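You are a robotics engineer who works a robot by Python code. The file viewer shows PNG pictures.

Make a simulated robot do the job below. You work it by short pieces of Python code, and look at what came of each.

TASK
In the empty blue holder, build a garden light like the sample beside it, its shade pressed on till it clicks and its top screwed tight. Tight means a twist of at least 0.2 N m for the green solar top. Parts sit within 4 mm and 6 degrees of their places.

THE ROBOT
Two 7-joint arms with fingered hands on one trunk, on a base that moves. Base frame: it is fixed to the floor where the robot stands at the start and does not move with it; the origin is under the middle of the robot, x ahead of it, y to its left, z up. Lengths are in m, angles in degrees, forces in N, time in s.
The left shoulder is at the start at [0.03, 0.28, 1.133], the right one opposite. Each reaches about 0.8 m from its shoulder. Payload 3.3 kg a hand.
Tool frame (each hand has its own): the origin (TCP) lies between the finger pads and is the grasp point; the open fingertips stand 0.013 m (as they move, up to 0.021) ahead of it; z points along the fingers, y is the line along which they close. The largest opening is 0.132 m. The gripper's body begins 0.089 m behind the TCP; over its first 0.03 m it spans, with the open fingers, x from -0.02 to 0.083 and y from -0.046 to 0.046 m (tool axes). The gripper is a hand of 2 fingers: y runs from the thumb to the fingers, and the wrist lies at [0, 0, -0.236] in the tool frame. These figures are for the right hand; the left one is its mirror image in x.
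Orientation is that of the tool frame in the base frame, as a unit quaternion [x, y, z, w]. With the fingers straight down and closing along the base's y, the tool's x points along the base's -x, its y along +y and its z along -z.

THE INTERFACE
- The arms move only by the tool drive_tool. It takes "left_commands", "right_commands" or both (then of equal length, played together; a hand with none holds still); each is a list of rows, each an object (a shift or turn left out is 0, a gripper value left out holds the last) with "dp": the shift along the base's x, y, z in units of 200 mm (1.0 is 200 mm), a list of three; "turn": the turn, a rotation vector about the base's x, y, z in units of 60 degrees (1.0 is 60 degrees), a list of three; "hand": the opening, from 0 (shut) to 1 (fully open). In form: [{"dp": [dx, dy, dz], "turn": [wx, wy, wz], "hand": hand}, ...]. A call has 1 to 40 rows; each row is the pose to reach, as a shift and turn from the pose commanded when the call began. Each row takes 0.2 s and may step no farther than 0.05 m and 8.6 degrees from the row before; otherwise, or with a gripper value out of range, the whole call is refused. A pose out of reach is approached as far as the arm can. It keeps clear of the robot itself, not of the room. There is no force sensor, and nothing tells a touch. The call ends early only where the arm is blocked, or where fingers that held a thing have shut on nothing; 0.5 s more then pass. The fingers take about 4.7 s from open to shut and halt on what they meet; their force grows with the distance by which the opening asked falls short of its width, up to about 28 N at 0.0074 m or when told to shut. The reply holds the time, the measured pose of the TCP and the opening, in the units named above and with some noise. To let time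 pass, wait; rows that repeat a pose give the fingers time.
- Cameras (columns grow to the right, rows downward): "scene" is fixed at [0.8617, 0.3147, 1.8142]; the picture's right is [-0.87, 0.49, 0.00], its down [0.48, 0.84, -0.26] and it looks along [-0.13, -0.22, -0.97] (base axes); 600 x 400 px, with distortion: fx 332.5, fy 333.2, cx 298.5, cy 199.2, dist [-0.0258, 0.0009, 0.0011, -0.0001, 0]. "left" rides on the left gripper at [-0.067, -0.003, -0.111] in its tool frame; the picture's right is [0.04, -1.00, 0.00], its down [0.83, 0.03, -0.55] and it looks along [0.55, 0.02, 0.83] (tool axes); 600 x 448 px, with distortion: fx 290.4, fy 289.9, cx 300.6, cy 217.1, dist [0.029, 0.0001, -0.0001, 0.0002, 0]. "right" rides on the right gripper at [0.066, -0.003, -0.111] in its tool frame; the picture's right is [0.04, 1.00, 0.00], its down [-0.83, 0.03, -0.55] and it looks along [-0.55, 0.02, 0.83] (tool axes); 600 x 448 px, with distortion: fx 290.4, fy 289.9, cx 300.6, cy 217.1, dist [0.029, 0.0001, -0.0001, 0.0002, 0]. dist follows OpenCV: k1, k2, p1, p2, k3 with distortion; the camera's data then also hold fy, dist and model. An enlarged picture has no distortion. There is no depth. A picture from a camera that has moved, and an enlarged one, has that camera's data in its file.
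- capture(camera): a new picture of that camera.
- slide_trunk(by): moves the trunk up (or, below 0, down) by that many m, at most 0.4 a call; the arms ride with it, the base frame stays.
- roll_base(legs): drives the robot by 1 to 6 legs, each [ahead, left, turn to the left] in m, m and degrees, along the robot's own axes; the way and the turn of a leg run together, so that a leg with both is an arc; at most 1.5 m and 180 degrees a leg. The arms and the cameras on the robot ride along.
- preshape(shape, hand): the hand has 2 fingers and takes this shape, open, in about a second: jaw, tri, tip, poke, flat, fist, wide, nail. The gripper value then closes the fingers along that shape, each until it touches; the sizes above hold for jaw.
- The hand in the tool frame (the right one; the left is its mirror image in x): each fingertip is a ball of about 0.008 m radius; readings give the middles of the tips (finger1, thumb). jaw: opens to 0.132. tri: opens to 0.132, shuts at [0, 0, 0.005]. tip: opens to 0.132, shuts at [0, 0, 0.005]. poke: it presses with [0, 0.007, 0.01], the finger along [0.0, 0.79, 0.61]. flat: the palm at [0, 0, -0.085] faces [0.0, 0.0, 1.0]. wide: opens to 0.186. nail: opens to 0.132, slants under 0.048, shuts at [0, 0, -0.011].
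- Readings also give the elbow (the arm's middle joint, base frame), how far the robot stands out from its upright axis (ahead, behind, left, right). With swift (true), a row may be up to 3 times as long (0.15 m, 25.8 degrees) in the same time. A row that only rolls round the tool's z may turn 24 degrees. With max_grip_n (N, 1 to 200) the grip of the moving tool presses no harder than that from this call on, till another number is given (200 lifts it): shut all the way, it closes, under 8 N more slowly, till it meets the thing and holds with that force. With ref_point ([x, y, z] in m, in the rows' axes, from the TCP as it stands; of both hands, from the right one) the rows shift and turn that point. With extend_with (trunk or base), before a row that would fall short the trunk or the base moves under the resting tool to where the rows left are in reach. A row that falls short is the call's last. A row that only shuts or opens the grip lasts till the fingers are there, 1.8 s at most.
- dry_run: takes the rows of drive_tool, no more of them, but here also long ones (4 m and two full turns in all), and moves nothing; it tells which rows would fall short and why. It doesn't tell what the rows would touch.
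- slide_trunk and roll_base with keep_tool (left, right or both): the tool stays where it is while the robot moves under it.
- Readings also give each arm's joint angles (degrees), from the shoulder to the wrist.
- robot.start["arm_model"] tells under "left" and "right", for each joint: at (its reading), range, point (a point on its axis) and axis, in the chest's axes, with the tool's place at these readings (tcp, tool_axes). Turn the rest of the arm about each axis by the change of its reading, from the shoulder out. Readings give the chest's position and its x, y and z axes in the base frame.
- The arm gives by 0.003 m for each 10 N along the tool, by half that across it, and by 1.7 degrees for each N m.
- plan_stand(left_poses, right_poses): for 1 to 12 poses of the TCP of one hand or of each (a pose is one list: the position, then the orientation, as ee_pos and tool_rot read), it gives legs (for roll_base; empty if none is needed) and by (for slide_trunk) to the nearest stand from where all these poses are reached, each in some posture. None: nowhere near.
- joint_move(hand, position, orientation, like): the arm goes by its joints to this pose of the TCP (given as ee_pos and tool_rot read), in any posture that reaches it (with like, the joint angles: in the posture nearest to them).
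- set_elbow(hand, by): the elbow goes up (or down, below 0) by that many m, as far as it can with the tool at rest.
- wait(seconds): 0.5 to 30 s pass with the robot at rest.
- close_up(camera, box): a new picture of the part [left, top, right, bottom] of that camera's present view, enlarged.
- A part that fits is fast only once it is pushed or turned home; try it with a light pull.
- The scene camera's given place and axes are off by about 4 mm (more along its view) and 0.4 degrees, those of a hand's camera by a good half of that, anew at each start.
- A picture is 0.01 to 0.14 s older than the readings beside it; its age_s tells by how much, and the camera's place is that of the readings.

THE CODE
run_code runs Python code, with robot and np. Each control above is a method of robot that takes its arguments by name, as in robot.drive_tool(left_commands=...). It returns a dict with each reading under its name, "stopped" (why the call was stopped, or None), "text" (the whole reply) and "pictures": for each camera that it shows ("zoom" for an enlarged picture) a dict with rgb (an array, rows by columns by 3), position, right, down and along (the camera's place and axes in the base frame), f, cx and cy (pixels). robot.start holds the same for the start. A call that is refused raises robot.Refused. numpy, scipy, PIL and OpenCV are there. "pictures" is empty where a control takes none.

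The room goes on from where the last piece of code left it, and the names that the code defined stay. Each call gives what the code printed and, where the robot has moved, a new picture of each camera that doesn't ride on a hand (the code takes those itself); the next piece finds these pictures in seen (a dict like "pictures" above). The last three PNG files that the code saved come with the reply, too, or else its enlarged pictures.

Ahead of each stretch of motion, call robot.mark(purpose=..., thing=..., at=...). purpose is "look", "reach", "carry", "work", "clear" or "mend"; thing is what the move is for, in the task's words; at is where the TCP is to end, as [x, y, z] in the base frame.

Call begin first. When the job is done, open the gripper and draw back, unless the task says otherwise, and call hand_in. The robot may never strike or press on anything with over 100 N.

Request:
begin()

```text
The code runs in /workdir/runs/start0.
time_s: 0.0
left_ee_pos: [0.3778, 0.1581, 1.0077]
left_tool_rot: [0.0, 1.0, 0.0, -0.001]
left_gripper_width: 0.1319
left_shape: jaw
left_fingertips: [[0.0004, 0.0738, 0.0059], [-0.0005, -0.0749, 0.005]]
left_joint angles: [130.7, 16.4, -103.3, 97.6, -83.7, 35.7, -101.2]
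left_elbow: [0.2616, 0.3361, 1.3044]
right_ee_pos: [0.383, -0.1478, 1.0415]
right_tool_rot: [0.0, 1.0, -0.001, -0.001]
right_gripper_width: 0.1319
right_shape: jaw
right_fingertips: [[0.0004, 0.0742, 0.005], [0.0004, -0.074, 0.0056]]
right_joint angles: [136.6, 12.2, -106.9, 91.0, -83.7, 42.4, 74.6]
right_elbow: [0.2438, -0.3156, 1.3288]
trunk travel left (down, up): [-0.415, 0.346]
robot x, y, heading: [0.0006, 0.0001, -0.1]
stands out: [0.469, 0.28, 0.396, 0.379]
chest position: [0.014, 0.0001, 1.1335]
chest axes: [[0.9988, 0.0, -0.0498], [0.0, 1.0, -0.0001], [0.0498, 0.0001, 0.9988]]
at 0 s; pictures: scene
```

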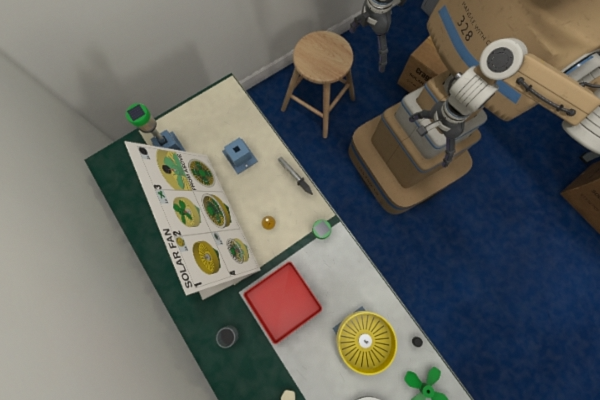

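```python
from PIL import Image
import json
def save(p,name,s=1):
    im=Image.fromarray(np.asarray(p['rgb']).astype(np.uint8))
    if s!=1: im=im.resize((int(im.width*s),int(im.height*s)),Image.LANCZOS)
    im.save(name)
print(robot.start.keys())
print(robot.start['arm_model'])
r=robot.capture(camera='scene'); S0=r['pictures']['scene']; save(S0,'s.png',2)
print({k:v for k,v in S0.items() if k!='rgb'})
r=robot.capture(camera='left'); L0=r['pictures']['left']; save(L0,'l.png',1.5)
r=robot.capture(camera='right'); R0=r['pictures']['right']; save(R0,'r.png',1.5)
print({k:v for k,v in L0.items() if k!='rgb'})
```

```text
dict_keys(['stopped', 'text', 'time_s', 'left_ee_pos', 'left_tool_rot', 'left_gripper_width', 'left_shape', 'left_fingertips', 'left_joint angles', 'left_elbow', 'right_ee_pos', 'right_tool_rot', 'right_gripper_width', 'right_shape', 'right_fingertips', 'right_joint angles', 'right_elbow', 'trunk travel left (down, up)', 'robot x, y, heading', 'stands out', 'chest position', 'chest axes', 'pictures', 'arm_model'])
{'left': {'at': [130.73, 16.42, -103.28, 97.56, -83.7, 35.67, -101.16], 'range': [[-66.0, 170.0], [-23.0, 147.0], [-147.0, 147.0], [2.0, 144.0], [-84.0, 84.0], [-115.0, 115.0], [-172.0, 172.0]], 'point': [[0.0155, 0.2141, 0.0008], [0.0155, 0.2801, 0.0008], [0.0788, 0.3048, 0.0558], [0.2366, 0.336, 0.1841], [0.3097, 0.1498, 0.1867], [0.3532, 0.1578, 0.1314], [0.3561, 0.1578, 0.0765]], 'axis': [[0.0, -1.0, -0.0001], [-0.6555, -0.0001, 0.7552], [-0.7244, -0.2826, -0.6288], [0.589, 0.2204, -0.7775], [-0.7652, -0.1572, -0.6242], [-0.1936, 0.981, -0.0098], [-0.0526, -0.0004, 0.9986]], 'slides': [False, False, False, False, False, False, False], 'tcp': [0.3656, 0.1579, -0.1046], 'tool_axes': [[-0.9986, -0.0004, -0.0526], [-0.0004, 1.0, 0.0004], [0.0526,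 0.0004, -0.9986]]}, 'right': {'at': [136.58, 12.24, -106.91, 91.02, -83.71, 42.44, 74.62], 'range': [[-66.0, 170.0], [-23.0, 147.0], [-147.0, 147.0], [2.0, 144.0], [-84.0, 84.0], [-115.0, 115.0], [-172.0, 172.0]], 'point': [[0.0155, -0.2143, 0.0008], [0.0155, -0.2803, 0.0008], [0.0739, -0.2988, 0.063], [0.2202, -0.3156, 0.2068], [0.3064, -0.1352, 0.2143], [0.3552, -0.148, 0.1646], [0.3581, -0.148, 0.1097]], 'axis': [[0.0, -1.0, -0.0001], [0.7291, 0.0001, -0.6845], [0.6689, -0.212, 0.7125], [-0.6554, 0.2841, 0.6998], [0.675, -0.1953, 0.7115], [0.265, 0.9642, 0.0132], [0.0525, -0.0007, -0.9986]], 'slides': [False, False, False, False, False, False, False], 'tcp': [0.3676, -0.1481, -0.0714], 'tool_axes': [[-0.9986, 0.0002, -0.0525], [0.0003, 1.0, -0.0007], [0.0525, -0.0007, -0.9986]]}}
{'position': array([0.8617, 0.3147, 1.8142]), 'right': array([-0.8702,  0.4928,  0.    ]), 'down': array([ 0.4764,  0.8412, -0.2557]), 'along': array([-0.126 , -0.2225, -0.9668]), 'f': 332.5, 'cx': 298.5, 'cy': 199.2, 'fy': 333.2, 'dist': array([-0.0258,  0.0009,  0.0011, -0.0001,  0.    ]), 'model': 'radial', 'age_s': 0.024}
{'position': array([0.4454, 0.1563, 1.1178]), 'right': array([-0.0412, -0.9992, -0.0015]), 'down': array([-0.832 ,  0.0335,  0.5538]), 'along': array([-0.5533,  0.024 , -0.8326]), 'f': 290.4, 'cx': 300.6, 'cy': 217.1, 'fy': 289.9, 'dist': array([ 0.029 ,  0.0001, -0.0001,  0.0002,  0.    ]), 'model': 'radial', 'age_s': 0.048}
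at 0 s; pictures: s.png, l.png, r.png
```

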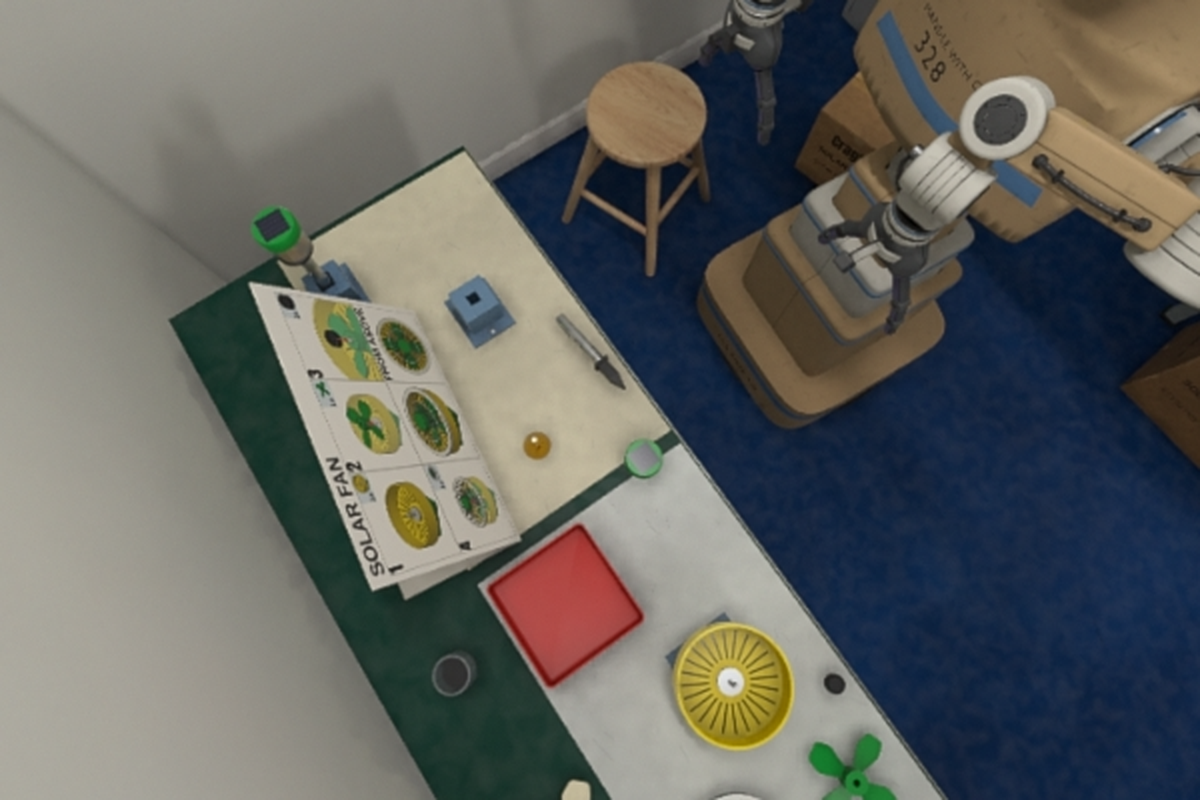

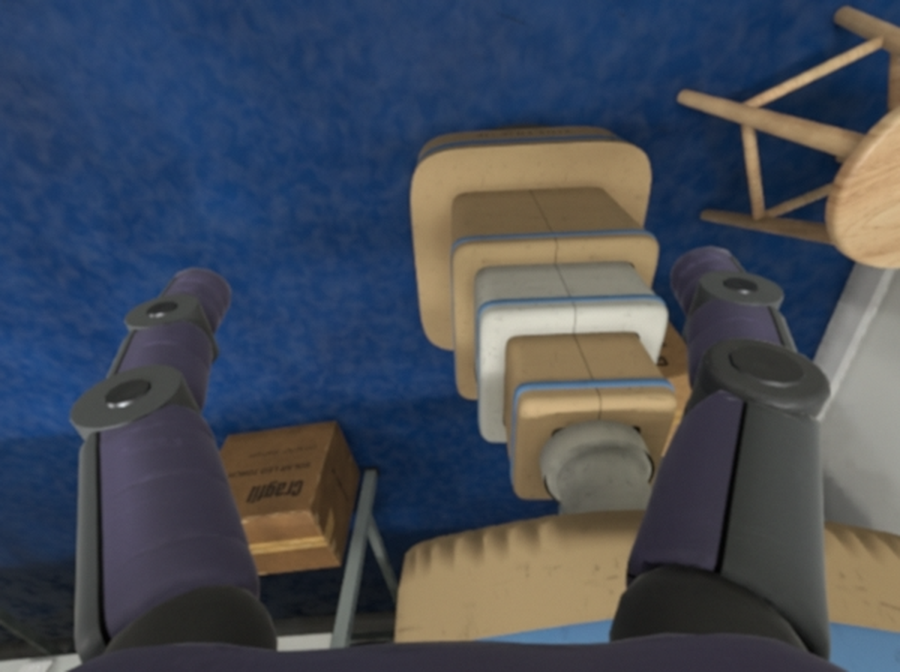

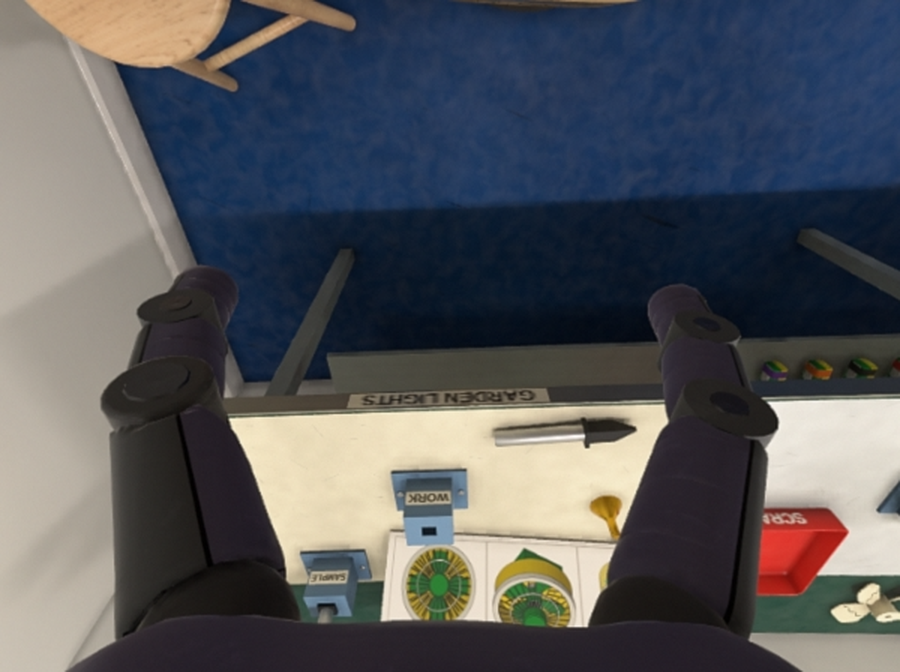

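```python
Z={}
def cu(cam,box,name):
    r=robot.close_up(camera=cam,box=box); p=r['pictures']['zoom']; Z[name]=p; save(p,name+'.png'); 
    return p
p=cu('scene',[105,85,205,165],'a'); print(p['rgb'].shape,{k:v for k,v in p.items() if k!='rgb'})
cu('scene',[210,120,330,210],'b');
cu('scene',[250,190,350,260],'c');
```

```text
(396, 600, 3) {'position': array([0.8617, 0.3147, 1.8142]), 'right': array([-0.8702,  0.4928,  0.    ]), 'down': array([ 0.4764,  0.8412, -0.2557]), 'along': array([-0.126 , -0.2225, -0.9668]), 'f': 1618.6, 'cx': 1004.9, 'cy': 562.5, 'age_s': 0.024}
at 0 s; pictures: a.png, b.png, c.png
```

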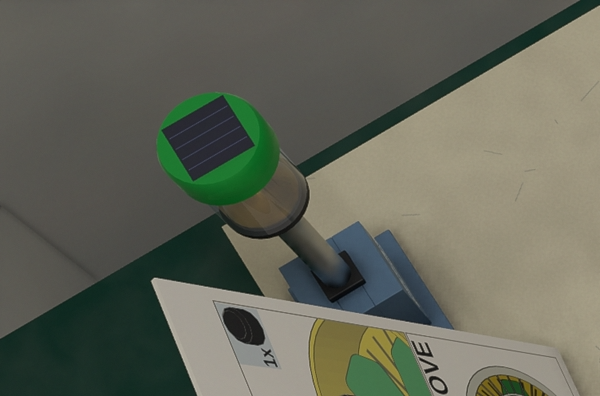

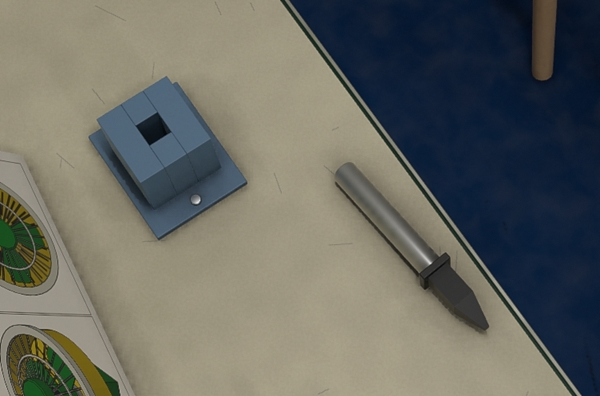

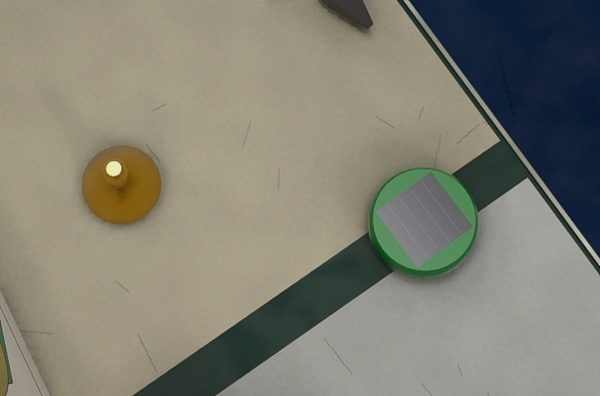

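```python
cu('scene',[197,317,257,357],'a');
cu('scene',[115,95,190,150],'b');
cu('scene',[170,250,480,400],'c');
```

```text
at 0 s; pictures: a.png, b.png, c.png
```

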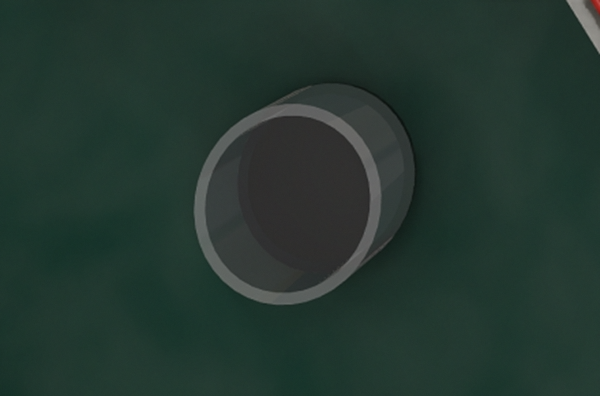

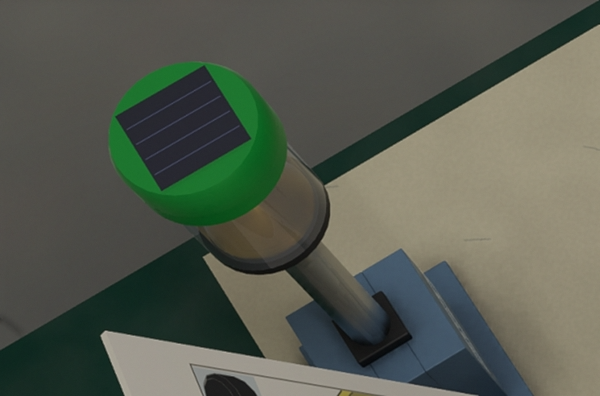

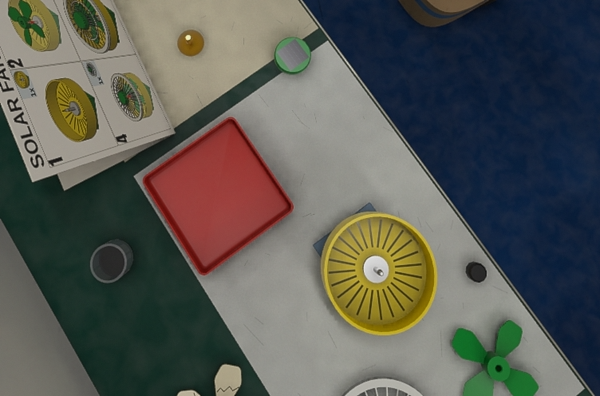

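```python
cu('right',[180,300,330,420],'d');
cu('right',[315,260,445,320],'e');
cu('right',[360,310,450,380],'f');
```

```text
at 0 s; pictures: d.png, e.png, f.png
```

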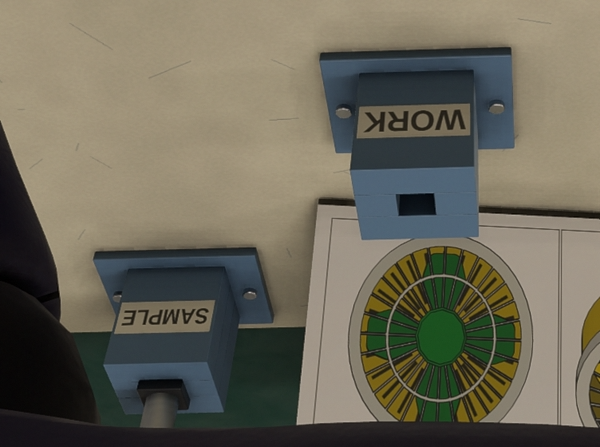

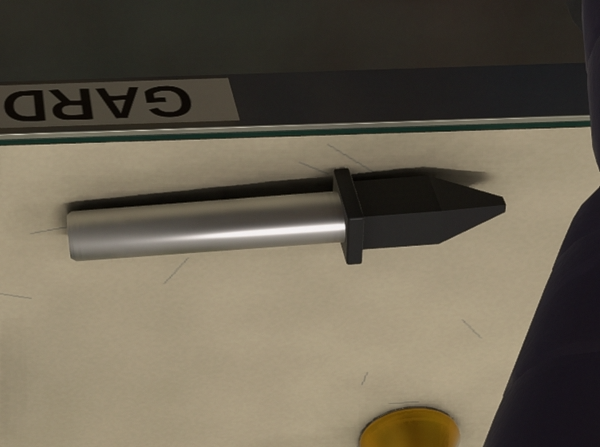

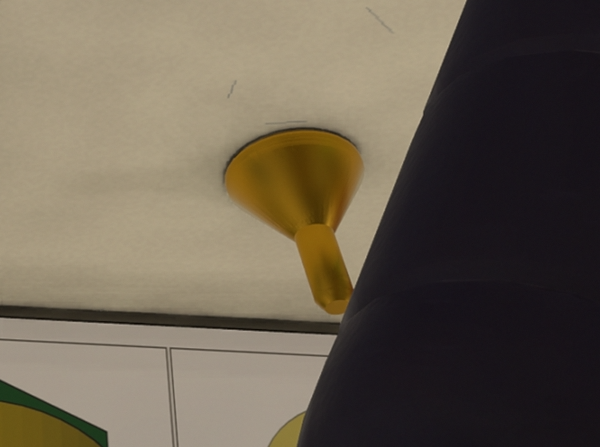

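```python
import cv2
from scipy.spatial.transform import Rotation as Rot
np.set_printoptions(precision=4,suppress=True)
def ray(p,u,v):
    if 'dist' in p and p.get('dist') is not None:
        K=np.array([[p['f'],0,p['cx']],[0,p.get('fy',p['f']),p['cy']],[0,0,1.]])
        x,y=cv2.undistortPoints(np.array([[[u,v]]],float),K,np.array(p['dist'],float))[0,0]
    else:
        x=(u-p['cx'])/p['f']; y=(v-p['cy'])/p.get('fy',p['f'])
    d=x*np.array(p['right'])+y*np.array(p['down'])+np.array(p['along'])
    return np.array(p['position'],float),d/np.linalg.norm(d)
def onz(p,u,v,z):
    o,d=ray(p,u,v); return o+d*(z-o[2])/d[2]
def tri(*obs):
    A=np.zeros((3,3));b=np.zeros(3);rs=[]
    for p,u,v in obs:
        o,d=ray(p,u,v); M=np.eye(3)-np.outer(d,d); A+=M;b+=M@o; rs.append((o,M))
    x=np.linalg.solve(A,b); return x,[round(float(np.linalg.norm(M@(x-o))),4) for o,M in rs]
def proj(p,X):
    X=np.atleast_2d(X)-np.array(p['position'])
    x=X@np.array(p['right']);y=X@np.array(p['down']);z=X@np.array(p['along'])
    x=x/z;y=y/z
    if 'dist' in p and p.get('dist') is not None:
        k1,k2,p1,p2,k3=p['dist']; r2=x*x+y*y; f=1+k1*r2+k2*r2*r2+k3*r2**3
        x,y=x*f+2*p1*x*y+p2*(r2+2*x*x), y*f+p1*(r2+2*y*y)+2*p2*x*y
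    return np.stack([p['f']*x+p['cx'],p.get('fy',p['f'])*y+p['cy']],1)
Rd=Z['d'];Re=Z['e'];Rf=Z['f']
Sh=cu('scene',[215,132,269,180],'a')
Ss=cu('scene',[265,150,330,200],'b')
Rh=cu('right',[250,305,325,370],'c')
print(Sh['rgb'].shape)
```

```text
(396, 600, 3)
at 0 s; pictures: a.png, b.png, c.png
```

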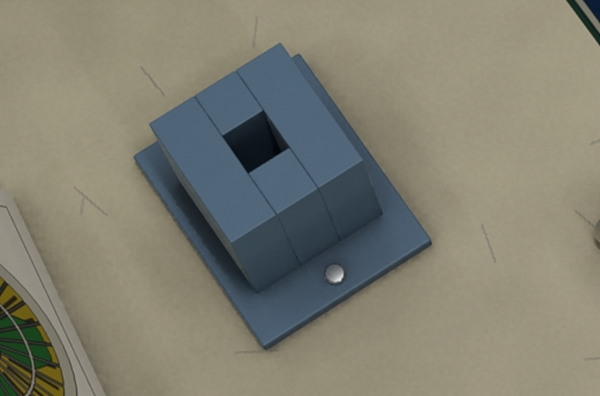

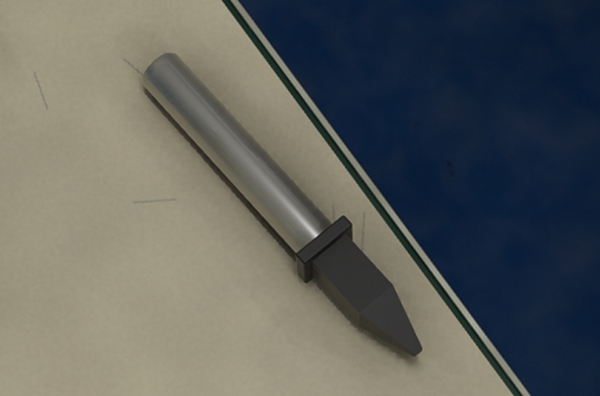

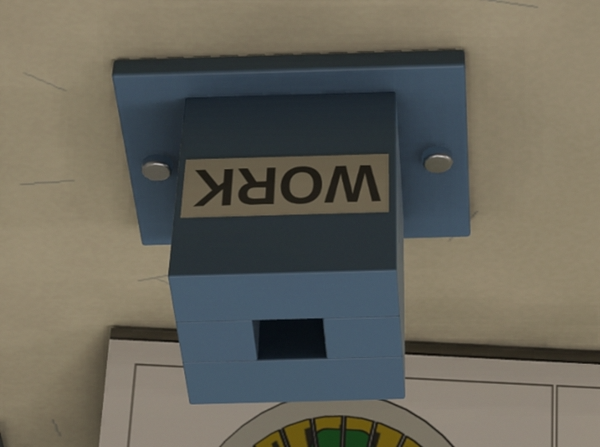

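```python
for n,a,b in [('top --',(281,43),(169,275)),('top -+',(362,160),(397,270)),('top ++',(231,241),(405,398)),('top +-',(150,124),(190,404)),
 ('hole --',(264,110),(252,320)),('hole -+',(289,148),(324,318)),('hole ++',(248,173),(327,358)),('hole +-',(223,135),(257,360)),
 ('plate --',(298,54),(113,73)),('plate -+',(431,241),(465,64)),('plate ++',(265,346),(470,236)),('plate +-',(134,157),(142,245)),('screw',(335,273),(437,158))]:
    print(n,*tri((Sh,*a),(Rh,*b)))
print('stake tip',*tri((Ss,418,353),(Re,505,205)))
print('collar', *tri((Ss,346,216),(Re,348,218)),*tri((Ss,297,254),(Re,347,263)),*tri((Ss,352,223),(Re,362,218)),*tri((Ss,303,262),(Re,361,263)))
print('cone top',*tri((S0,267,219),(Rf,337,305)))
```

```text
top -- [ 0.798  -0.185   0.8385] [0.0039, 0.0039]
top -+ [ 0.7933 -0.1258  0.8386] [0.0038, 0.0038]
top ++ [ 0.852  -0.1209  0.8389] [0.0039, 0.0039]
top +- [ 0.8574 -0.1799  0.8387] [0.0043, 0.0043]
hole -- [ 0.8166 -0.1631  0.8389] [0.0041, 0.0041]
hole -+ [ 0.8154 -0.1442  0.8386] [0.0039, 0.0039]
hole ++ [ 0.8338 -0.1428  0.8387] [0.004, 0.004]
hole +- [ 0.835  -0.1616  0.8389] [0.0041, 0.0041]
plate -- [ 0.7904 -0.2058  0.782 ] [0.0038, 0.0038]
plate -+ [ 0.7816 -0.1066  0.7822] [0.0043, 0.0043]
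plate ++ [ 0.8601 -0.0999  0.7829] [0.0047, 0.0047]
plate +- [ 0.8693 -0.1988  0.7825] [0.0047, 0.0047]
screw [ 0.8215 -0.1125  0.7842] [0.0042, 0.0042]
stake tip [0.6849 0.0846 0.792 ] [0.0045, 0.0045]
collar [0.6831 0.0222 0.8024] [0.0049, 0.0049] [0.7079 0.0267 0.8021] [0.0045, 0.0045] [0.6824 0.0266 0.8031] [0.0044, 0.0044] [0.7074 0.0314 0.8026] [0.004, 0.004]
cone top [0.8483 0.0903 0.8251] [0.004, 0.004]
at 0 s; pictures: none, as the robot has not moved
```

```python
T=0.777
for n,u,v,z in [('table corner',232,74,T),('table edge',340,218,T),('table edge2',472,399,T),('table back',85,160,T),('cone base',269,223,T),('top',321.5,229,T+0.03),('shade base',229,335.5,T),('tray',290,262,T+.03),('tray',321,309,T+.03),('tray',277,343,T+.03),('tray',244,295,T+.03),('sign bottom r',210,156,T),('sign bottom l',260,269,T),('sign back',203,299,T),('stake tube end',281,159,T+.013),('stool',323,57,0.45)]:
    print(n,onz(S0,u,v,z))
Sc=cu('scene',[240,203,300,243],'a')
St=cu('scene',[292,209,352,249],'b')
Ssa=cu('scene',[120,98,186,150],'c')
```

```text
table corner [ 0.7054 -0.4477  0.777 ]
table edge [0.6421 0.1947 0.777 ]
table edge2 [0.5868 0.8232 0.777 ]
table back [ 1.285  -0.3976  0.777 ]
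cone base [0.8462 0.0976 0.777 ]
top [0.7156 0.1995 0.807 ]
shade base [1.1059 0.3336 0.777 ]
tray [0.8479 0.2388 0.807 ]
tray [0.8351 0.3996 0.807 ]
tray [0.9896 0.4173 0.807 ]
tray [1.0109 0.2555 0.807 ]
sign bottom r [ 0.9108 -0.2002  0.777 ]
sign bottom l [0.9377 0.2097 0.777 ]
sign back [1.128  0.2036 0.777 ]
stake tube end [ 0.711  -0.0683  0.79  ]
stool [ 0.2327 -0.5564  0.45  ]
at 0 s; pictures: a.png, b.png, c.png
```

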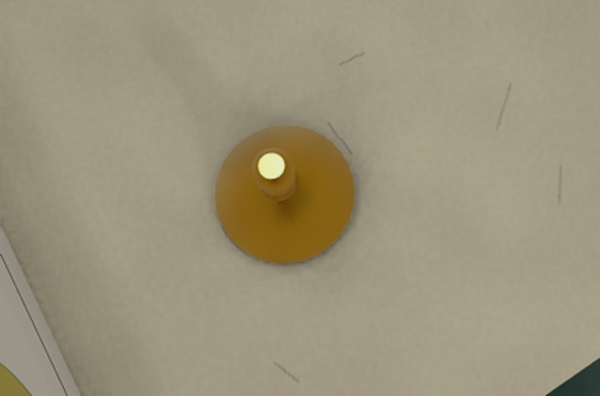

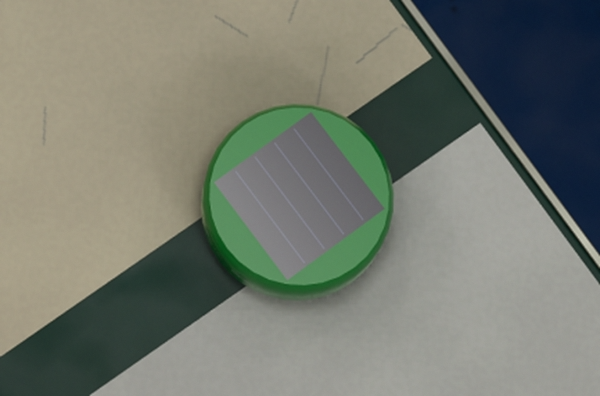

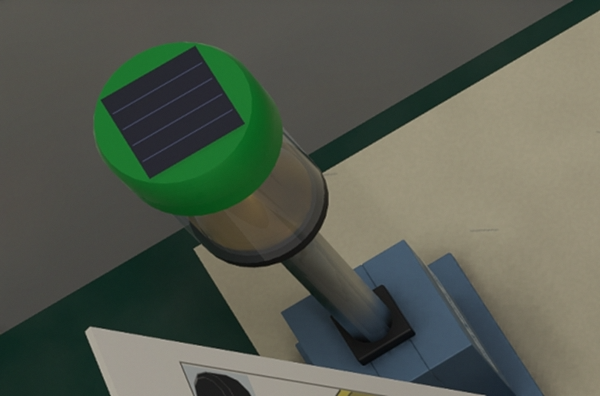

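```python
c=onz(Ssa,373,323.5,0.844);print(c, [onz(Ssa,*q,0.844) for q in [(384,286),(414,331),(362,361),(331,316)]])
print(tri((Ssa,404,240),(Rd,105,365)))
def hz(p,u,v,xy):
    o,d=ray(p,u,v); t=((np.array(xy[:2])-o[:2])@d[:2])/(d[:2]@d[:2]); x=o+t*d; return x
print(hz(Ssa,173,112,c), hz(Ssa,258,200,c))
def circ(c,r,n=90):
    a=np.linspace(0,2*np.pi,n); return np.stack([c[0]+r*np.cos(a),c[1]+r*np.sin(a),np.full(n,c[2])],1)
def overlay(p,curves,name,s=2):
    im=cv2.resize(np.ascontiguousarray(p['rgb']).astype(np.uint8),None,fx=s,fy=s,interpolation=cv2.INTER_CUBIC)
    cols=[(255,0,0),(0,255,255),(255,255,0),(255,0,255),(0,255,0),(255,255,255)]
    for i,cv in enumerate(curves):
        q=(proj(p,cv)+.5)*s-.5
        for a in q:
            if np.all(np.abs(a)<1e4): cv2.circle(im,(int(round(a[0])),int(round(a[1]))),1,cols[i%6],-1)
    Image.fromarray(im).save(name)
t=hz(Ssa,173,112,c)
overlay(Ssa,[circ(t,.029),circ(t-[0,0,.03],.031),circ(t-[0,0,.085],.028),circ(t-[0,0,.09],.028),circ(c,.011)],'a.png')
Ssh=cu('scene',[197,317,257,357],'b')
for z in (0.777,): print('shade base',onz(Ssh,326,173,z),onz(Ssh,415,173,z))
cs=onz(Ssh,326,173,T); tt=hz(Ssh,288,204,cs); print(tt,np.linalg.norm(onz(Ssh,194,208,tt[2])-onz(Ssh,382,200,tt[2])),np.linalg.norm(onz(Ssh,205,208,tt[2])-onz(Ssh,370,200,tt[2])))
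print('cone',onz(Sc,285,195,T),np.linalg.norm(onz(Sc,216,195,T)-onz(Sc,354,195,T)),hz(Sc,271,165,onz(Sc,285,195,T)))
print('top',onz(St,299,196,T+.03),np.linalg.norm(onz(St,204,198,T+.03)-onz(St,393,198,T+.03)))
```

```text
[ 1.0174 -0.2902  0.844 ] [array([ 1.0064, -0.3038,  0.844 ]), array([ 1.0037, -0.2785,  0.844 ]), array([ 1.0283, -0.2767,  0.844 ]), array([ 1.0315, -0.3021,  0.844 ])]
(array([ 0.9914, -0.3279,  0.839 ]), [0.0044, 0.0044])
[ 1.0181 -0.29    1.0207] [ 1.0174 -0.2902  0.954 ]
shade base [1.1032 0.3321 0.777 ] [1.0801 0.3453 0.777 ]
[1.1032 0.3332 0.8331] 0.05300133109986307 0.04651351774870548
cone [0.8472 0.0961 0.777 ] 0.04415645014150178 [0.8472 0.0961 0.8259]
top [0.714  0.1997 0.807 ] 0.05843969344956152
at 0 s; pictures: a.png, b.png
```

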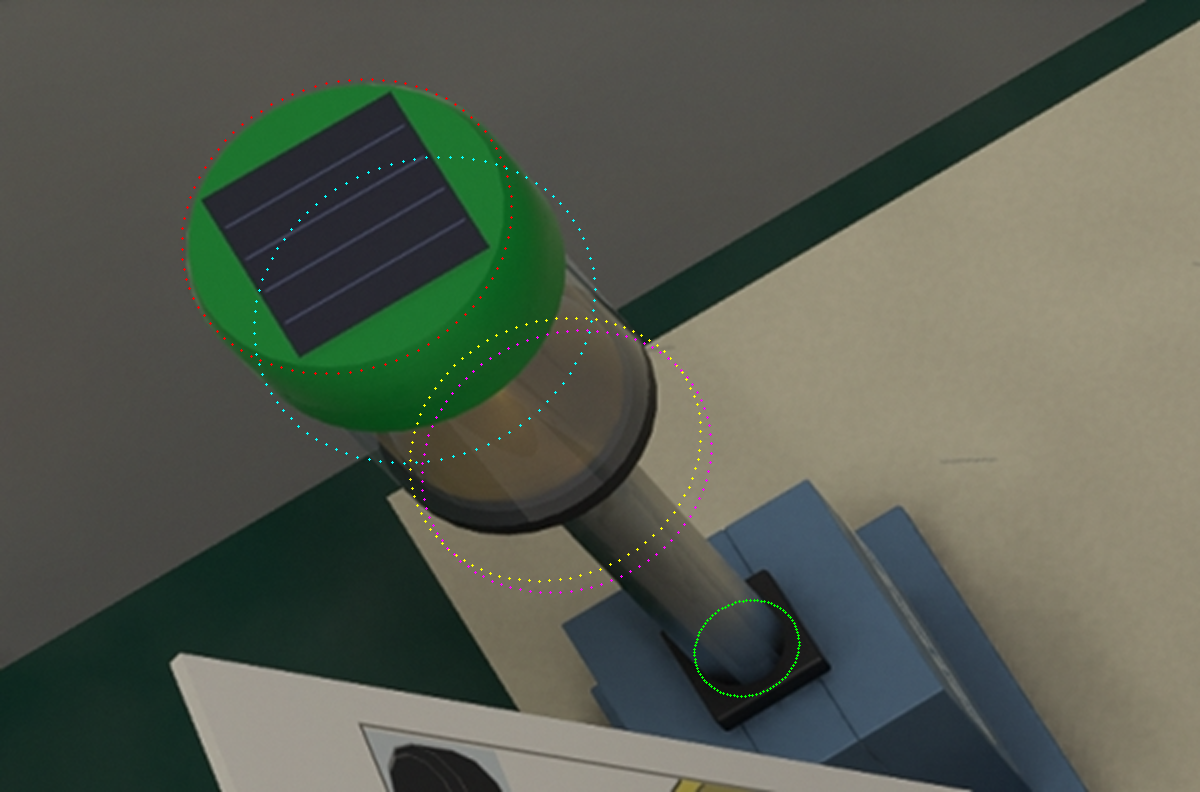

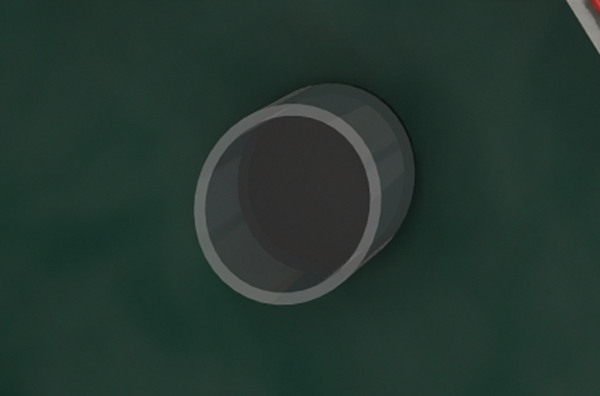

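```python
cu('scene',[335,40,515,220],'a'); Sb=Z['a']
Lb=cu('left',[250,70,500,400],'b')
Rb=cu('right',[130,120,600,300],'c')
def quat(zdir,ydir):
    z=np.array(zdir,float);z/=np.linalg.norm(z); y=np.array(ydir,float); y-=z*(y@z); y/=np.linalg.norm(y)
    return Rot.from_matrix(np.stack([np.cross(y,z),y,z],1))
for tilt in (0,20,35,50):
    a=np.radians(tilt); q=quat([np.sin(a),0,-np.cos(a)],[0,-1,0]).as_quat()
    r=robot.plan_stand(left_poses=[[1.103,.333,.82,*q.tolist()]]); print(tilt,r['text'])
```

```text
0 legs: [[0.525, 0.0, 0.0], [0.0, 0.0, -30.0]]
by: 0.0
20 legs: [[0.525, 0.0, 0.0], [0.0, 0.0, -15.0]]
by: 0.0
35 legs: [[0.525, 0.0, 0.0]]
by: 0.0
50 legs: [[0.45, 0.0, 0.0]]
by: -0.1
at 0 s; pictures: scene, a.png, b.png, c.png
```

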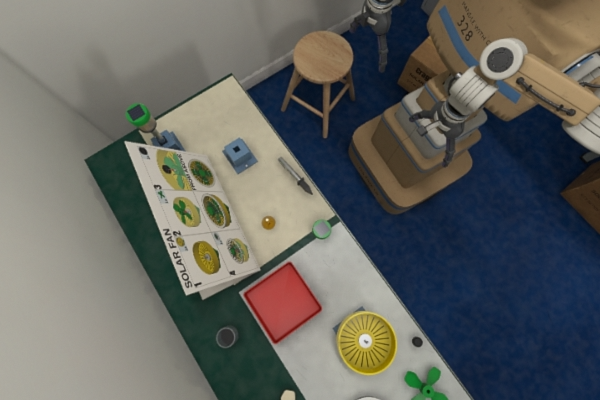

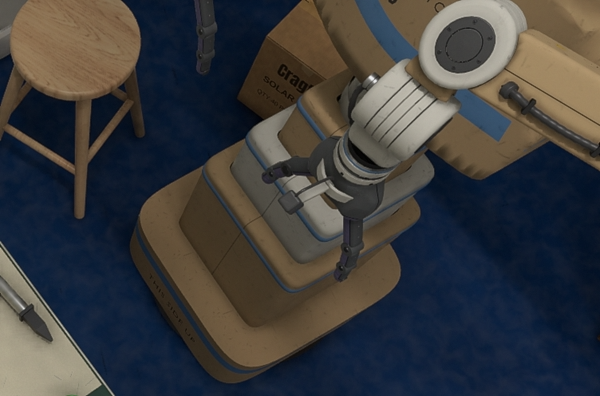

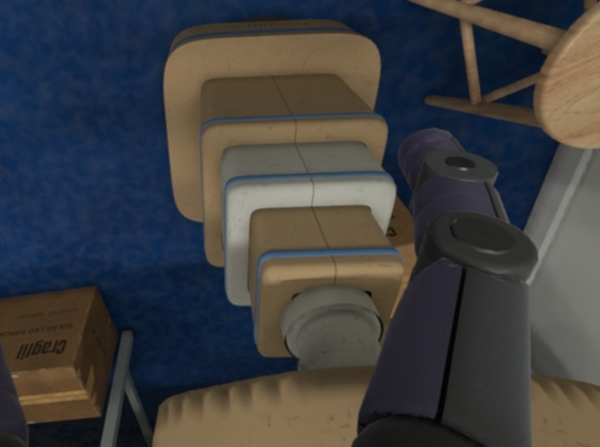

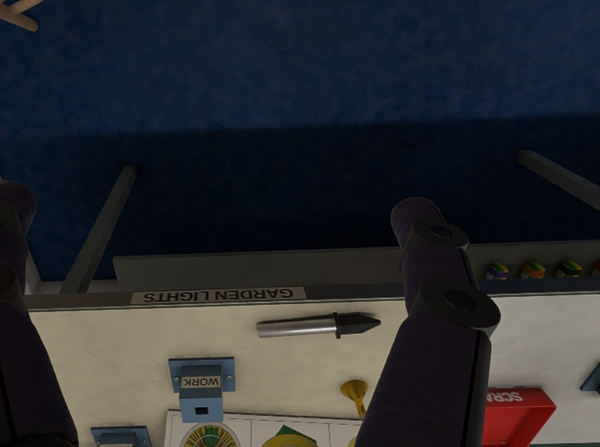

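```python
print('legs',onz(Rb,130,167,0),onz(Rb,523,152,0))
for z in (0.15,.3,.45): print('shelf',z,onz(Rb,113,256,z),onz(Rb,390,247,z))
def ony(p,u,v,y):
    o,d=ray(p,u,v); return o+d*(y-o[1])/d[1]
for uv in [(273,77),(296,118),(297,143),(311,176),(312,207),(333,252),(262,36),(375,370)]: print(uv,ony(Lb,*uv,0))
for uv in [(213,273),(243,230),(262,217),(175,305)]: print(uv,ony(Sb,*uv,0))
print('stool legs',onz(Sb,80,216,0),onz(Sb,140,135,0),onz(S0,283,110,0))
print('wall',onz(S0,246,89,0),onz(S0,345,32,0))
AM=robot.start['arm_model']
def fk(side,q,chest):
    m=AM[side]; R=np.eye(3); t=np.zeros(3); pts=[]
    for i in range(7):
        p=np.array(m['point'][i]);a=np.array(m['axis'][i])
        pts.append(R@p+t)
        Ri=cv2.Rodrigues(a/np.linalg.norm(a)*np.radians(q[i]-m['at'][i]))[0]
        t=R@(p-Ri@p)+t; R=R@Ri
    P=R@np.array(m['tcp'])+t; A=R@np.array(m['tool_axes']).T
    cp,cA=chest
    return cp+cA@P,cA@A,[cp+cA@p for p in pts]
def chest_of(r): return np.array(r['chest position']),np.array(r['chest axes']).T
print(fk('left',robot.start['left_joint angles'],chest_of(robot.start)))
```

```text
legs [ 0.8312 -0.4253  0.    ] [0.7266 0.8334 0.    ]
shelf 0.15 [ 1.0842 -0.474   0.15  ] [1.0094 0.4298 0.15  ]
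shelf 0.3 [ 0.9689 -0.4256  0.3   ] [0.9053 0.3429 0.3   ]
shelf 0.45 [ 0.8537 -0.3772  0.45  ] [0.8013 0.2559 0.45  ]
(273, 77) [0.1655 0.     0.1938]
(296, 118) [0.1719 0.     0.4581]
(297, 143) [0.1359 0.     0.4836]
(311, 176) [0.132  0.     0.5917]
(312, 207) [0.0923 0.     0.6178]
(333, 252) [0.0996 0.     0.7301]
(262, 36) [ 0.2125  0.     -0.0217]
(375, 370) [0.0841 0.     0.8865]
(213, 273) [0.1561 0.     0.1925]
(243, 230) [0.1589 0.     0.4426]
(262, 217) [0.1197 0.     0.4634]
(175, 305) [0.2327 0.     0.0635]
stool legs [ 0.298  -0.3566  0.    ] [ 0.0225 -0.4875  0.    ] [ 0.431  -0.6374  0.    ]
wall [ 0.5607 -0.8788  0.    ] [-0.1997 -0.9395  0.    ]
(array([0.3736, 0.158 , 1.0104]), array([[-1.    ,  0.001 ,  0.0015],
       [ 0.0009,  1.    ,  0.0011],
       [-0.0015,  0.0011, -1.    ]]), [array([0.0295, 0.2142, 1.1335]), array([0.0295, 0.2802, 1.1335]), array([0.0955, 0.3049, 1.1852]), array([0.2596, 0.336 , 1.3054]), array([0.3326, 0.1498, 1.3042]), array([0.3733, 0.1578, 1.2468]), array([0.3734, 0.1578, 1.1918])])
at 0 s; pictures: none, as the robot has not moved
```

```python
from scipy.optimize import least_squares
import time
CH0=chest_of(robot.start)
def chest_at(x,y,h,dz):
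    R=Rot.from_euler('z',h,degrees=True).as_matrix()
    return np.array([x,y,dz])+R@CH0[0],R@CH0[1]
def ik(side,P,Q,chest,q0=None,w=0.002):
    m=AM[side]; rg=np.array(m['range']); mid=rg.mean(1); half=(rg[:,1]-rg[:,0])/2
    q0=np.clip(np.array(m['at'] if q0 is None else q0,float),rg[:,0]+.5,rg[:,1]-.5)
    A0=Q.as_matrix()
    def f(q):
        p,A,_=fk(side,q,chest)
        return np.concatenate([p-P,0.2*cv2.Rodrigues(A@A0.T)[0].ravel(),w*((q-mid)/half)**3])
    s=least_squares(f,q0,bounds=(rg[:,0],rg[:,1]),x_scale=50,max_nfev=60)
    e=np.linalg.norm(s.fun[:6]); return s.x,e,np.min(half-np.abs(s.x-mid))
def ori(side,az,tilt,cam='back'):
    # tool z: down, leaned by tilt toward azimuth az. cam 'back': camera on the side opposite az (under), 'front': on the az side (over)
    a=np.radians(az);t=np.radians(tilt); h=np.array([np.cos(a),np.sin(a),0])
    z=h*np.sin(t)+np.array([0,0,-np.cos(t)]); c=h*np.cos(t)+np.array([0,0,np.sin(t)])
    if cam=='back': c=-c
    x=c if side=='right' else -c
    return Rot.from_matrix(np.stack([x,np.cross(z,x),z],1))
qL=[70,40,-70,70,-50,20,60]; qR=[70,40,-70,70,-50,20,60]
def best(side,P,Q,ch):
    o=[ik(side,np.array(P),Q,ch,[70,40,-70,70,-50,20,j]) for j in (-100,60)]
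    return min(o,key=lambda a:round(a[1],3)*1000-a[2]*.01)
poses=[('stake pick','left',[.70,-.015,.79],ori('left',99,20,'back')),
('stake above','left',[.825,-.153,.96],ori('left',-85,70,'front')),
('stake in','left',[.825,-.153,.885],ori('left',-85,70,'front')),
('shade pick','left',[1.103,.333,.815],ori('left',0,45,'front')),
('shade on','left',[.825,-.153,.99],ori('left',-60,45,'front')),
('cone pick','right',[.847,.096,.82],ori('right',45,0)),
('cone put','right',[.825,-.153,1.07],ori('right',20,0)),
('top pick','right',[.714,.2,.79],ori('right',60,0)),
('top put','right',[.825,-.153,1.01],ori('right',20,0))]
t0=time.time()
for st in [(.46,.03,0,0),(.48,.05,5,0),(.48,.05,0,0.05)]:
    ch=chest_at(*st); print(st)
    for n,s,P,Q in poses:
        q,e,m=best(s,P,Q,ch); print('  ',n,q.round(0),round(e,4),round(m))
print(time.time()-t0)
```

```text
(0.46, 0.03, 0, 0)
   stake pick [  94.  -23. -101.   84.  -84.    9. -154.] 0.0518 0
   stake above [ 56.   2. -54.  95. -50. -17. 149.] 0.0 23
   stake in [ 46.   2. -56.  88. -44. -14. 134.] 0.0 25
   shade pick [ 38.  10.  -4.  76. -22. -64. 116.] 0.0 33
   shade on [ 117.  -11.  -96.   96.  -48.  -12. -130.] 0.0 12
   cone pick [  97.  -23. -102.   54.  -77.   11.   33.] 0.0157 0
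   cone put [ 151.   15. -124.   98.  -67.   53.   57.] 0.0 17
   top pick [ 82. -23. -91.  76. -76. -11.  37.] 0.062 0
   top put [ 142.   18. -120.  106.  -66.   42.   64.] 0.0 18
(0.48, 0.05, 5, 0)
   stake pick [  90.  -23.  -97.   87.  -84.    4. -155.] 0.0754 0
   stake above [ 58.  -5. -60.  90. -47. -16. 148.] 0.0 18
   stake in [ 49.  -4. -63.  83. -41. -13. 134.] 0.0 19
   shade pick [ 40.   7. -13.  75. -21. -64. 120.] 0.0 30
   shade on [ 117.  -19.  -95.   89.  -47.  -10. -131.] 0.0 4
   cone pick [ 108.  -17. -116.   74.  -64.   22.   53.] 0.0001 6
   cone put [ 156.   26. -122.  112.  -71.   51.   63.] 0.0 13
   top pick [ 84. -23. -91.  80. -81.  -9.  46.] 0.04 0
   top put [ 146.   30. -119.  119.  -69.   40.   70.] 0.0 15
(0.48, 0.05, 0, 0.05)
   stake pick [  82.  -23. -101.   80.  -84.   -2. -156.] 0.0643 0
   stake above [ 48.  -0. -57.  92. -44. -19. 139.] 0.0 23
   stake in [ 40.  -0. -60.  82. -37. -13. 125.] 0.0 23
   shade pick [ 31.   8.  -7.  78. -10. -60. 108.] 0.0 31
   shade on [ 107.  -16.  -96.   94.  -50.  -22. -132.] 0.0 7
   cone pick [ 87. -23. -99.  51. -81.   1.  30.] 0.0031 0
   cone put [ 146.   23. -119.  112.  -67.   42.   65.] 0.0 17
   top pick [ 68. -23. -88.  73. -81. -24.  31.] 0.0511 0
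   top put [ 136.   25. -118.  117.  -65.   31.   69.] 0.0 19
1.744826078414917
at 0 s; pictures: none, as the robot has not moved
```

```python
poses=[('stake pick','left',[.70,-.015,.79],ori('left',99,15,'back')),
('stake pre','left',[.705,-.04,.9],ori('left',99,15,'back')),
('stake above','left',[.825,-.153,.96],ori('left',-85,75,'front')),
('stake in','left',[.825,-.153,.885],ori('left',-85,75,'front')),
('shade pick','left',[1.103,.333,.815],ori('left',10,30,'back')),
('shade lift','left',[1.05,.333,.95],ori('left',10,30,'back')),
('shade on','left',[.825,-.153,.99],ori('left',-70,30,'back')),
('cone pick','left',[.847,.096,.82],ori('left',-40,0)),
('cone put','left',[.825,-.153,1.07],ori('left',-60,0)),
('top pick','left',[.714,.2,.79],ori('left',-40,0)),
('top put','left',[.825,-.153,1.01],ori('left',-60,0)),
('top put R','right',[.825,-.153,1.01],ori('right',0,0))]
res=[]
for x in (.38,.42,.46):
  for y in (-.05,0,.05):
    for h in (-20,-30,-40):
      for dz in (0,.07):
        ch=chest_at(x,y,h,dz); ms=[]
        for n,s,P,Q in poses:
            q,e,m=best(s,P,Q,ch); ms.append(m-e*1000)
        res.append((min(ms),(x,y,h,dz),np.round(ms)))
res.sort(key=lambda a:-a[0])
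for a in res[:14]: print(a)
ch=chest_at(*res[0][1])
for n,s,P,Q in poses:
    q,e,m=best(s,P,Q,ch); print('  ',n,q.round(0),round(e,4),round(m))
```

```text
(np.float64(-2.289838003556884), (0.42, 0, -20, 0.07), array([ 8.,  6., 35., 43., 32., 14., 28., 20., -2.,  5., -0.,  2.]))
(np.float64(-2.8687833538028253), (0.46, 0, -20, 0.07), array([ 5.,  4., 27., 40., 32., 11., 28., 20.,  1., -3.,  2., 11.]))
(np.float64(-8.169773462328264), (0.46, -0.05, -20, 0.07), array([12., 12., 21., 34., 35., 11., 23., 19., 13., -8., 14.,  2.]))
(np.float64(-11.592414378642717), (0.42, -0.05, -20, 0.07), array([ 16.,  15.,  29.,  42.,  35.,  15.,  28.,  19.,  11.,   4.,  13.,
       -12.]))
(np.float64(-12.696643425505014), (0.38, 0, -20, 0.07), array([ 10.,   7.,  37.,  42.,  37.,  17.,  29.,  20.,  -8.,  13.,  -5.,
       -13.]))
(np.float64(-14.105421703336106), (0.46, 0.05, -30, 0.07), array([  7.,   6.,  24.,  37.,  30.,   0.,  27.,  20.,   3., -14.,   5.,
         2.]))
(np.float64(-15.046467601372283), (0.42, 0, -20, 0), array([  9.,   8.,  21.,  36.,  24.,   9.,  28.,  20.,  -5., -15.,  -3.,
         0.]))
(np.float64(-15.238249137521109), (0.42, 0.05, -30, 0.07), array([ 10.,   9.,  31.,  41.,  31.,   6.,  27.,  20.,   2.,   0.,   4.,
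       -15.]))
(np.float64(-15.707815182266906), (0.38, 0, -20, 0), array([ 11.,   9.,  25.,  37.,  37.,  12.,  28.,  19., -16.,   3.,  -8.,
       -15.]))
(np.float64(-20.460885873122344), (0.42, -0.05, -20, 0), array([ 17.,  18.,  18.,  30.,  26.,   7.,  27.,  18.,   6., -20.,  10.,
       -14.]))
(np.float64(-23.851221189195023), (0.46, 0.05, -20, 0.07), array([ -0.,  -6.,  35.,  37.,  28.,  12.,  22.,  21., -24.,   3., -22.,
        18.]))
(np.float64(-25.5115151428432), (0.46, 0, -30, 0.07), array([ 14.,  13.,  17.,  30.,  36.,  24.,  22.,  17.,  16., -26.,  17.,
        -9.]))
(np.float64(-26.055042008385197), (0.46, -0.05, -30, 0.07), array([ 19.,  19.,  11.,  25.,  45.,  28.,  10.,  12.,  22., -26.,  23.,
       -25.]))
(np.float64(-26.279230140577745), (0.46, 0.05, -20, 0), array([ -0.,  -3.,  25.,  36.,  21.,   8.,  22.,  22., -26., -22., -24.,
        16.]))
   stake pick [  95.  -15. -124.   91.  -67.   12. -137.] 0.0 8
   stake pre [ 116.  -17. -119.   96.  -63.   31. -133.] 0.0 6
   stake above [ 26.  22. -31. 109. -45. -16. 133.] 0.0 35
   stake in [ 20.  20. -32.  96. -40.  -8. 118.] 0.0 43
   shade pick [ 65.  56. -72.  65. -52. -28.  27.] 0.0 32
   shade lift [ 108.   67. -108.   95.  -70.  -19.   55.] 0.0 14
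   shade on [ 111.   11. -102.  103.  -56.   -5.   44.] 0.0 28
   cone pick [  98.   29. -119.  105.  -64.   -2.   54.] 0.0 20
   cone put [ 138.  -23. -141.   62.  -33.   66.   61.] 0.0023 0
   top pick [  88.   46. -123.  139.  -66.  -29.   68.] 0.0001 5
   top put [ 126.  -23. -132.   58.  -54.   54.   47.] 0.0003 0
   top put R [ 126.  -21. -129.   59.  -58.   52.   64.] 0.0001 2
at 0 s; pictures: none, as the robot has not moved
```

```python
poses[-1]=('watch','right',[.66,-.28,.93],ori('right',30,45))
res=[]
for x in (.39,.42,.45):
  for y in (-.06,-.03):
    for h in (-17,-22,-27):
      for dz in (.07,.11,.15):
        ch=chest_at(x,y,h,dz); ms=[]
        for n,s,P,Q in poses:
            q,e,m=best(s,P,Q,ch); ms.append(m-e*1000)
        res.append((round(min(ms),1),(x,y,h,dz),np.round(ms).tolist()))
res.sort(key=lambda a:-a[0])
for a in res[:10]: print(a)
ch=chest_at(*res[0][1])
for n,s,P,Q in poses:
    q,e,m=best(s,P,Q,ch); print('  ',n,q.round(0),round(e,4),round(m))
print(robot.plan_stand(left_poses=[[*P,*Q.as_quat().tolist()] for n,s,P,Q in poses if s=='left'])['text'])
```

```text
(np.float64(17.7), (0.39, -0.03, -27, 0.15), [19.0, 19.0, 42.0, 44.0, 45.0, 27.0, 28.0, 21.0, 19.0, 20.0, 20.0, 18.0])
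(np.float64(16.3), (0.39, -0.06, -27, 0.15), [19.0, 20.0, 40.0, 44.0, 41.0, 29.0, 28.0, 21.0, 21.0, 20.0, 21.0, 16.0])
(np.float64(12.2), (0.42, -0.03, -27, 0.15), [18.0, 17.0, 37.0, 47.0, 51.0, 27.0, 28.0, 21.0, 20.0, 16.0, 20.0, 12.0])
(np.float64(11.8), (0.39, -0.03, -27, 0.11), [19.0, 20.0, 36.0, 44.0, 45.0, 20.0, 28.0, 20.0, 18.0, 12.0, 19.0, 12.0])
(np.float64(11.6), (0.39, -0.06, -22, 0.15), [19.0, 18.0, 41.0, 44.0, 25.0, 28.0, 29.0, 22.0, 17.0, 24.0, 18.0, 12.0])
(np.float64(10.7), (0.42, -0.06, -27, 0.15), [18.0, 20.0, 35.0, 47.0, 54.0, 30.0, 22.0, 21.0, 22.0, 16.0, 22.0, 11.0])
(np.float64(10.5), (0.39, -0.06, -27, 0.11), [19.0, 21.0, 33.0, 43.0, 46.0, 22.0, 26.0, 19.0, 21.0, 12.0, 21.0, 10.0])
(np.float64(9.9), (0.39, -0.03, -22, 0.15), [16.0, 13.0, 41.0, 45.0, 34.0, 26.0, 29.0, 22.0, 10.0, 23.0, 11.0, 13.0])
(np.float64(7.8), (0.42, -0.03, -22, 0.15), [14.0, 12.0, 43.0, 49.0, 48.0, 25.0, 29.0, 21.0, 12.0, 19.0, 12.0, 8.0])
(np.float64(7.3), (0.39, -0.06, -17, 0.15), [15.0, 13.0, 40.0, 44.0, 9.0, 28.0, 30.0, 22.0, 9.0, 23.0, 9.0, 7.0])
   stake pick [  81.   -2. -127.   88.  -65.   -1. -143.] 0.0 19
   stake pre [ 102.   -4. -125.  101.  -64.   14. -133.] 0.0 19
   stake above [ 12.  28. -20. 101. -42.  -3. 119.] 0.0 42
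   stake in [ 11.  23. -22.  83. -40.   6. 105.] 0.0 44
   shade pick [ 56.  57. -80.  47. -34. -13.  23.] 0.0 45
   shade lift [ 68.  79. -76.  88. -57. -24.  39.] 0.0 27
   shade on [  96.   27. -101.  110.  -56.  -19.   36.] 0.0 28
   cone pick [  79.   44. -109.   97.  -62.  -13.   39.] 0.0 22
   cone put [ 123.   -4. -124.   74.  -63.   38.   45.] 0.0 19
   top pick [ 48.  66. -93. 124. -59. -38.  34.] 0.0 20
   top put [ 113.   -3. -122.   73.  -64.   29.   44.] 0.0 20
   watch [ 43.  48. -67. 126. -41. -34. -16.] 0.0 18
legs: [[0.45, 0.0, 0.0], [0.0, 0.0, -30.0]]
by: 0.1
at 0 s; pictures: scene
```

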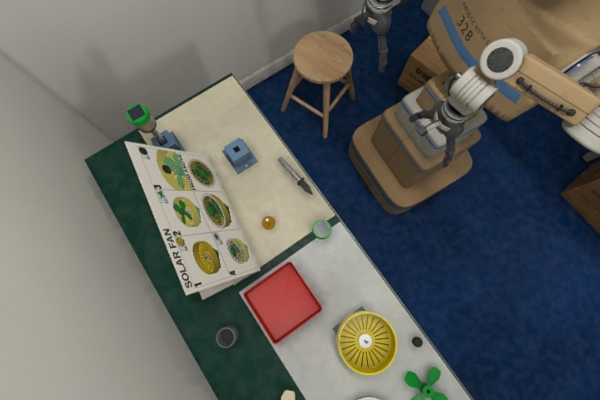

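```python
F0=cu('scene',[400,100,470,175],'f0'); F1=cu('scene',[340,10,410,80],'f1')
import os
os.remove('f0.png');os.remove('f1.png')
robot.mark(purpose='reach',thing='stake of the garden light',at=[0.70,-0.015,0.79])
r=robot.slide_trunk(by=0.15); print(r['stopped'])
th=np.radians(-27); s=np.sin(th)/th; c=(1-np.cos(th))/th
a,l=np.linalg.solve([[s,-c],[c,s]],[0.40,-0.03]); print(a,l)
r=robot.roll_base(legs=[[float(a),float(l),-27]]); print(r['text']); ST=r
```

```text
None
0.3996388382020364 0.06480501050283435
time_s: 6.1
left_ee_pos: [0.8074, -0.0628, 1.159]
left_tool_rot: [0.235, 0.972, 0.0, 0.0]
left_gripper_width: 0.1319
left_shape: jaw
left_fingertips: [[0.0004, 0.0738, 0.0059], [-0.0005, -0.0749, 0.005]]
left_joint angles: [128.6, 15.6, -104.4, 95.2, -83.7, 35.9, -103.1]
left_elbow: [0.7788, 0.1486, 1.4553]
right_ee_pos: [0.6708, -0.3364, 1.1928]
right_tool_rot: [0.236, 0.972, 0.001, 0.0]
right_gripper_width: 0.1319
right_shape: jaw
right_fingertips: [[0.0004, 0.0742, 0.005], [0.0004, -0.074, 0.0056]]
right_joint angles: [134.3, 11.2, -108.1, 88.4, -84.0, 42.8, 72.5]
right_elbow: [0.4711, -0.4177, 1.4785]
trunk travel left (down, up): [-0.564, 0.197]
robot x, y, heading: [0.4002, -0.0284, -27.3]
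stands out: [0.468, 0.312, 0.394, 0.375]
chest position: [0.4053, -0.0343, 1.2825]
chest axes: [[0.889, -0.4578, -0.0118], [0.4578, 0.889, 0.0], [0.0105, -0.0054, 0.9999]]
at 6 s; pictures: scene, 031_zoom.png, 032_zoom.png
```

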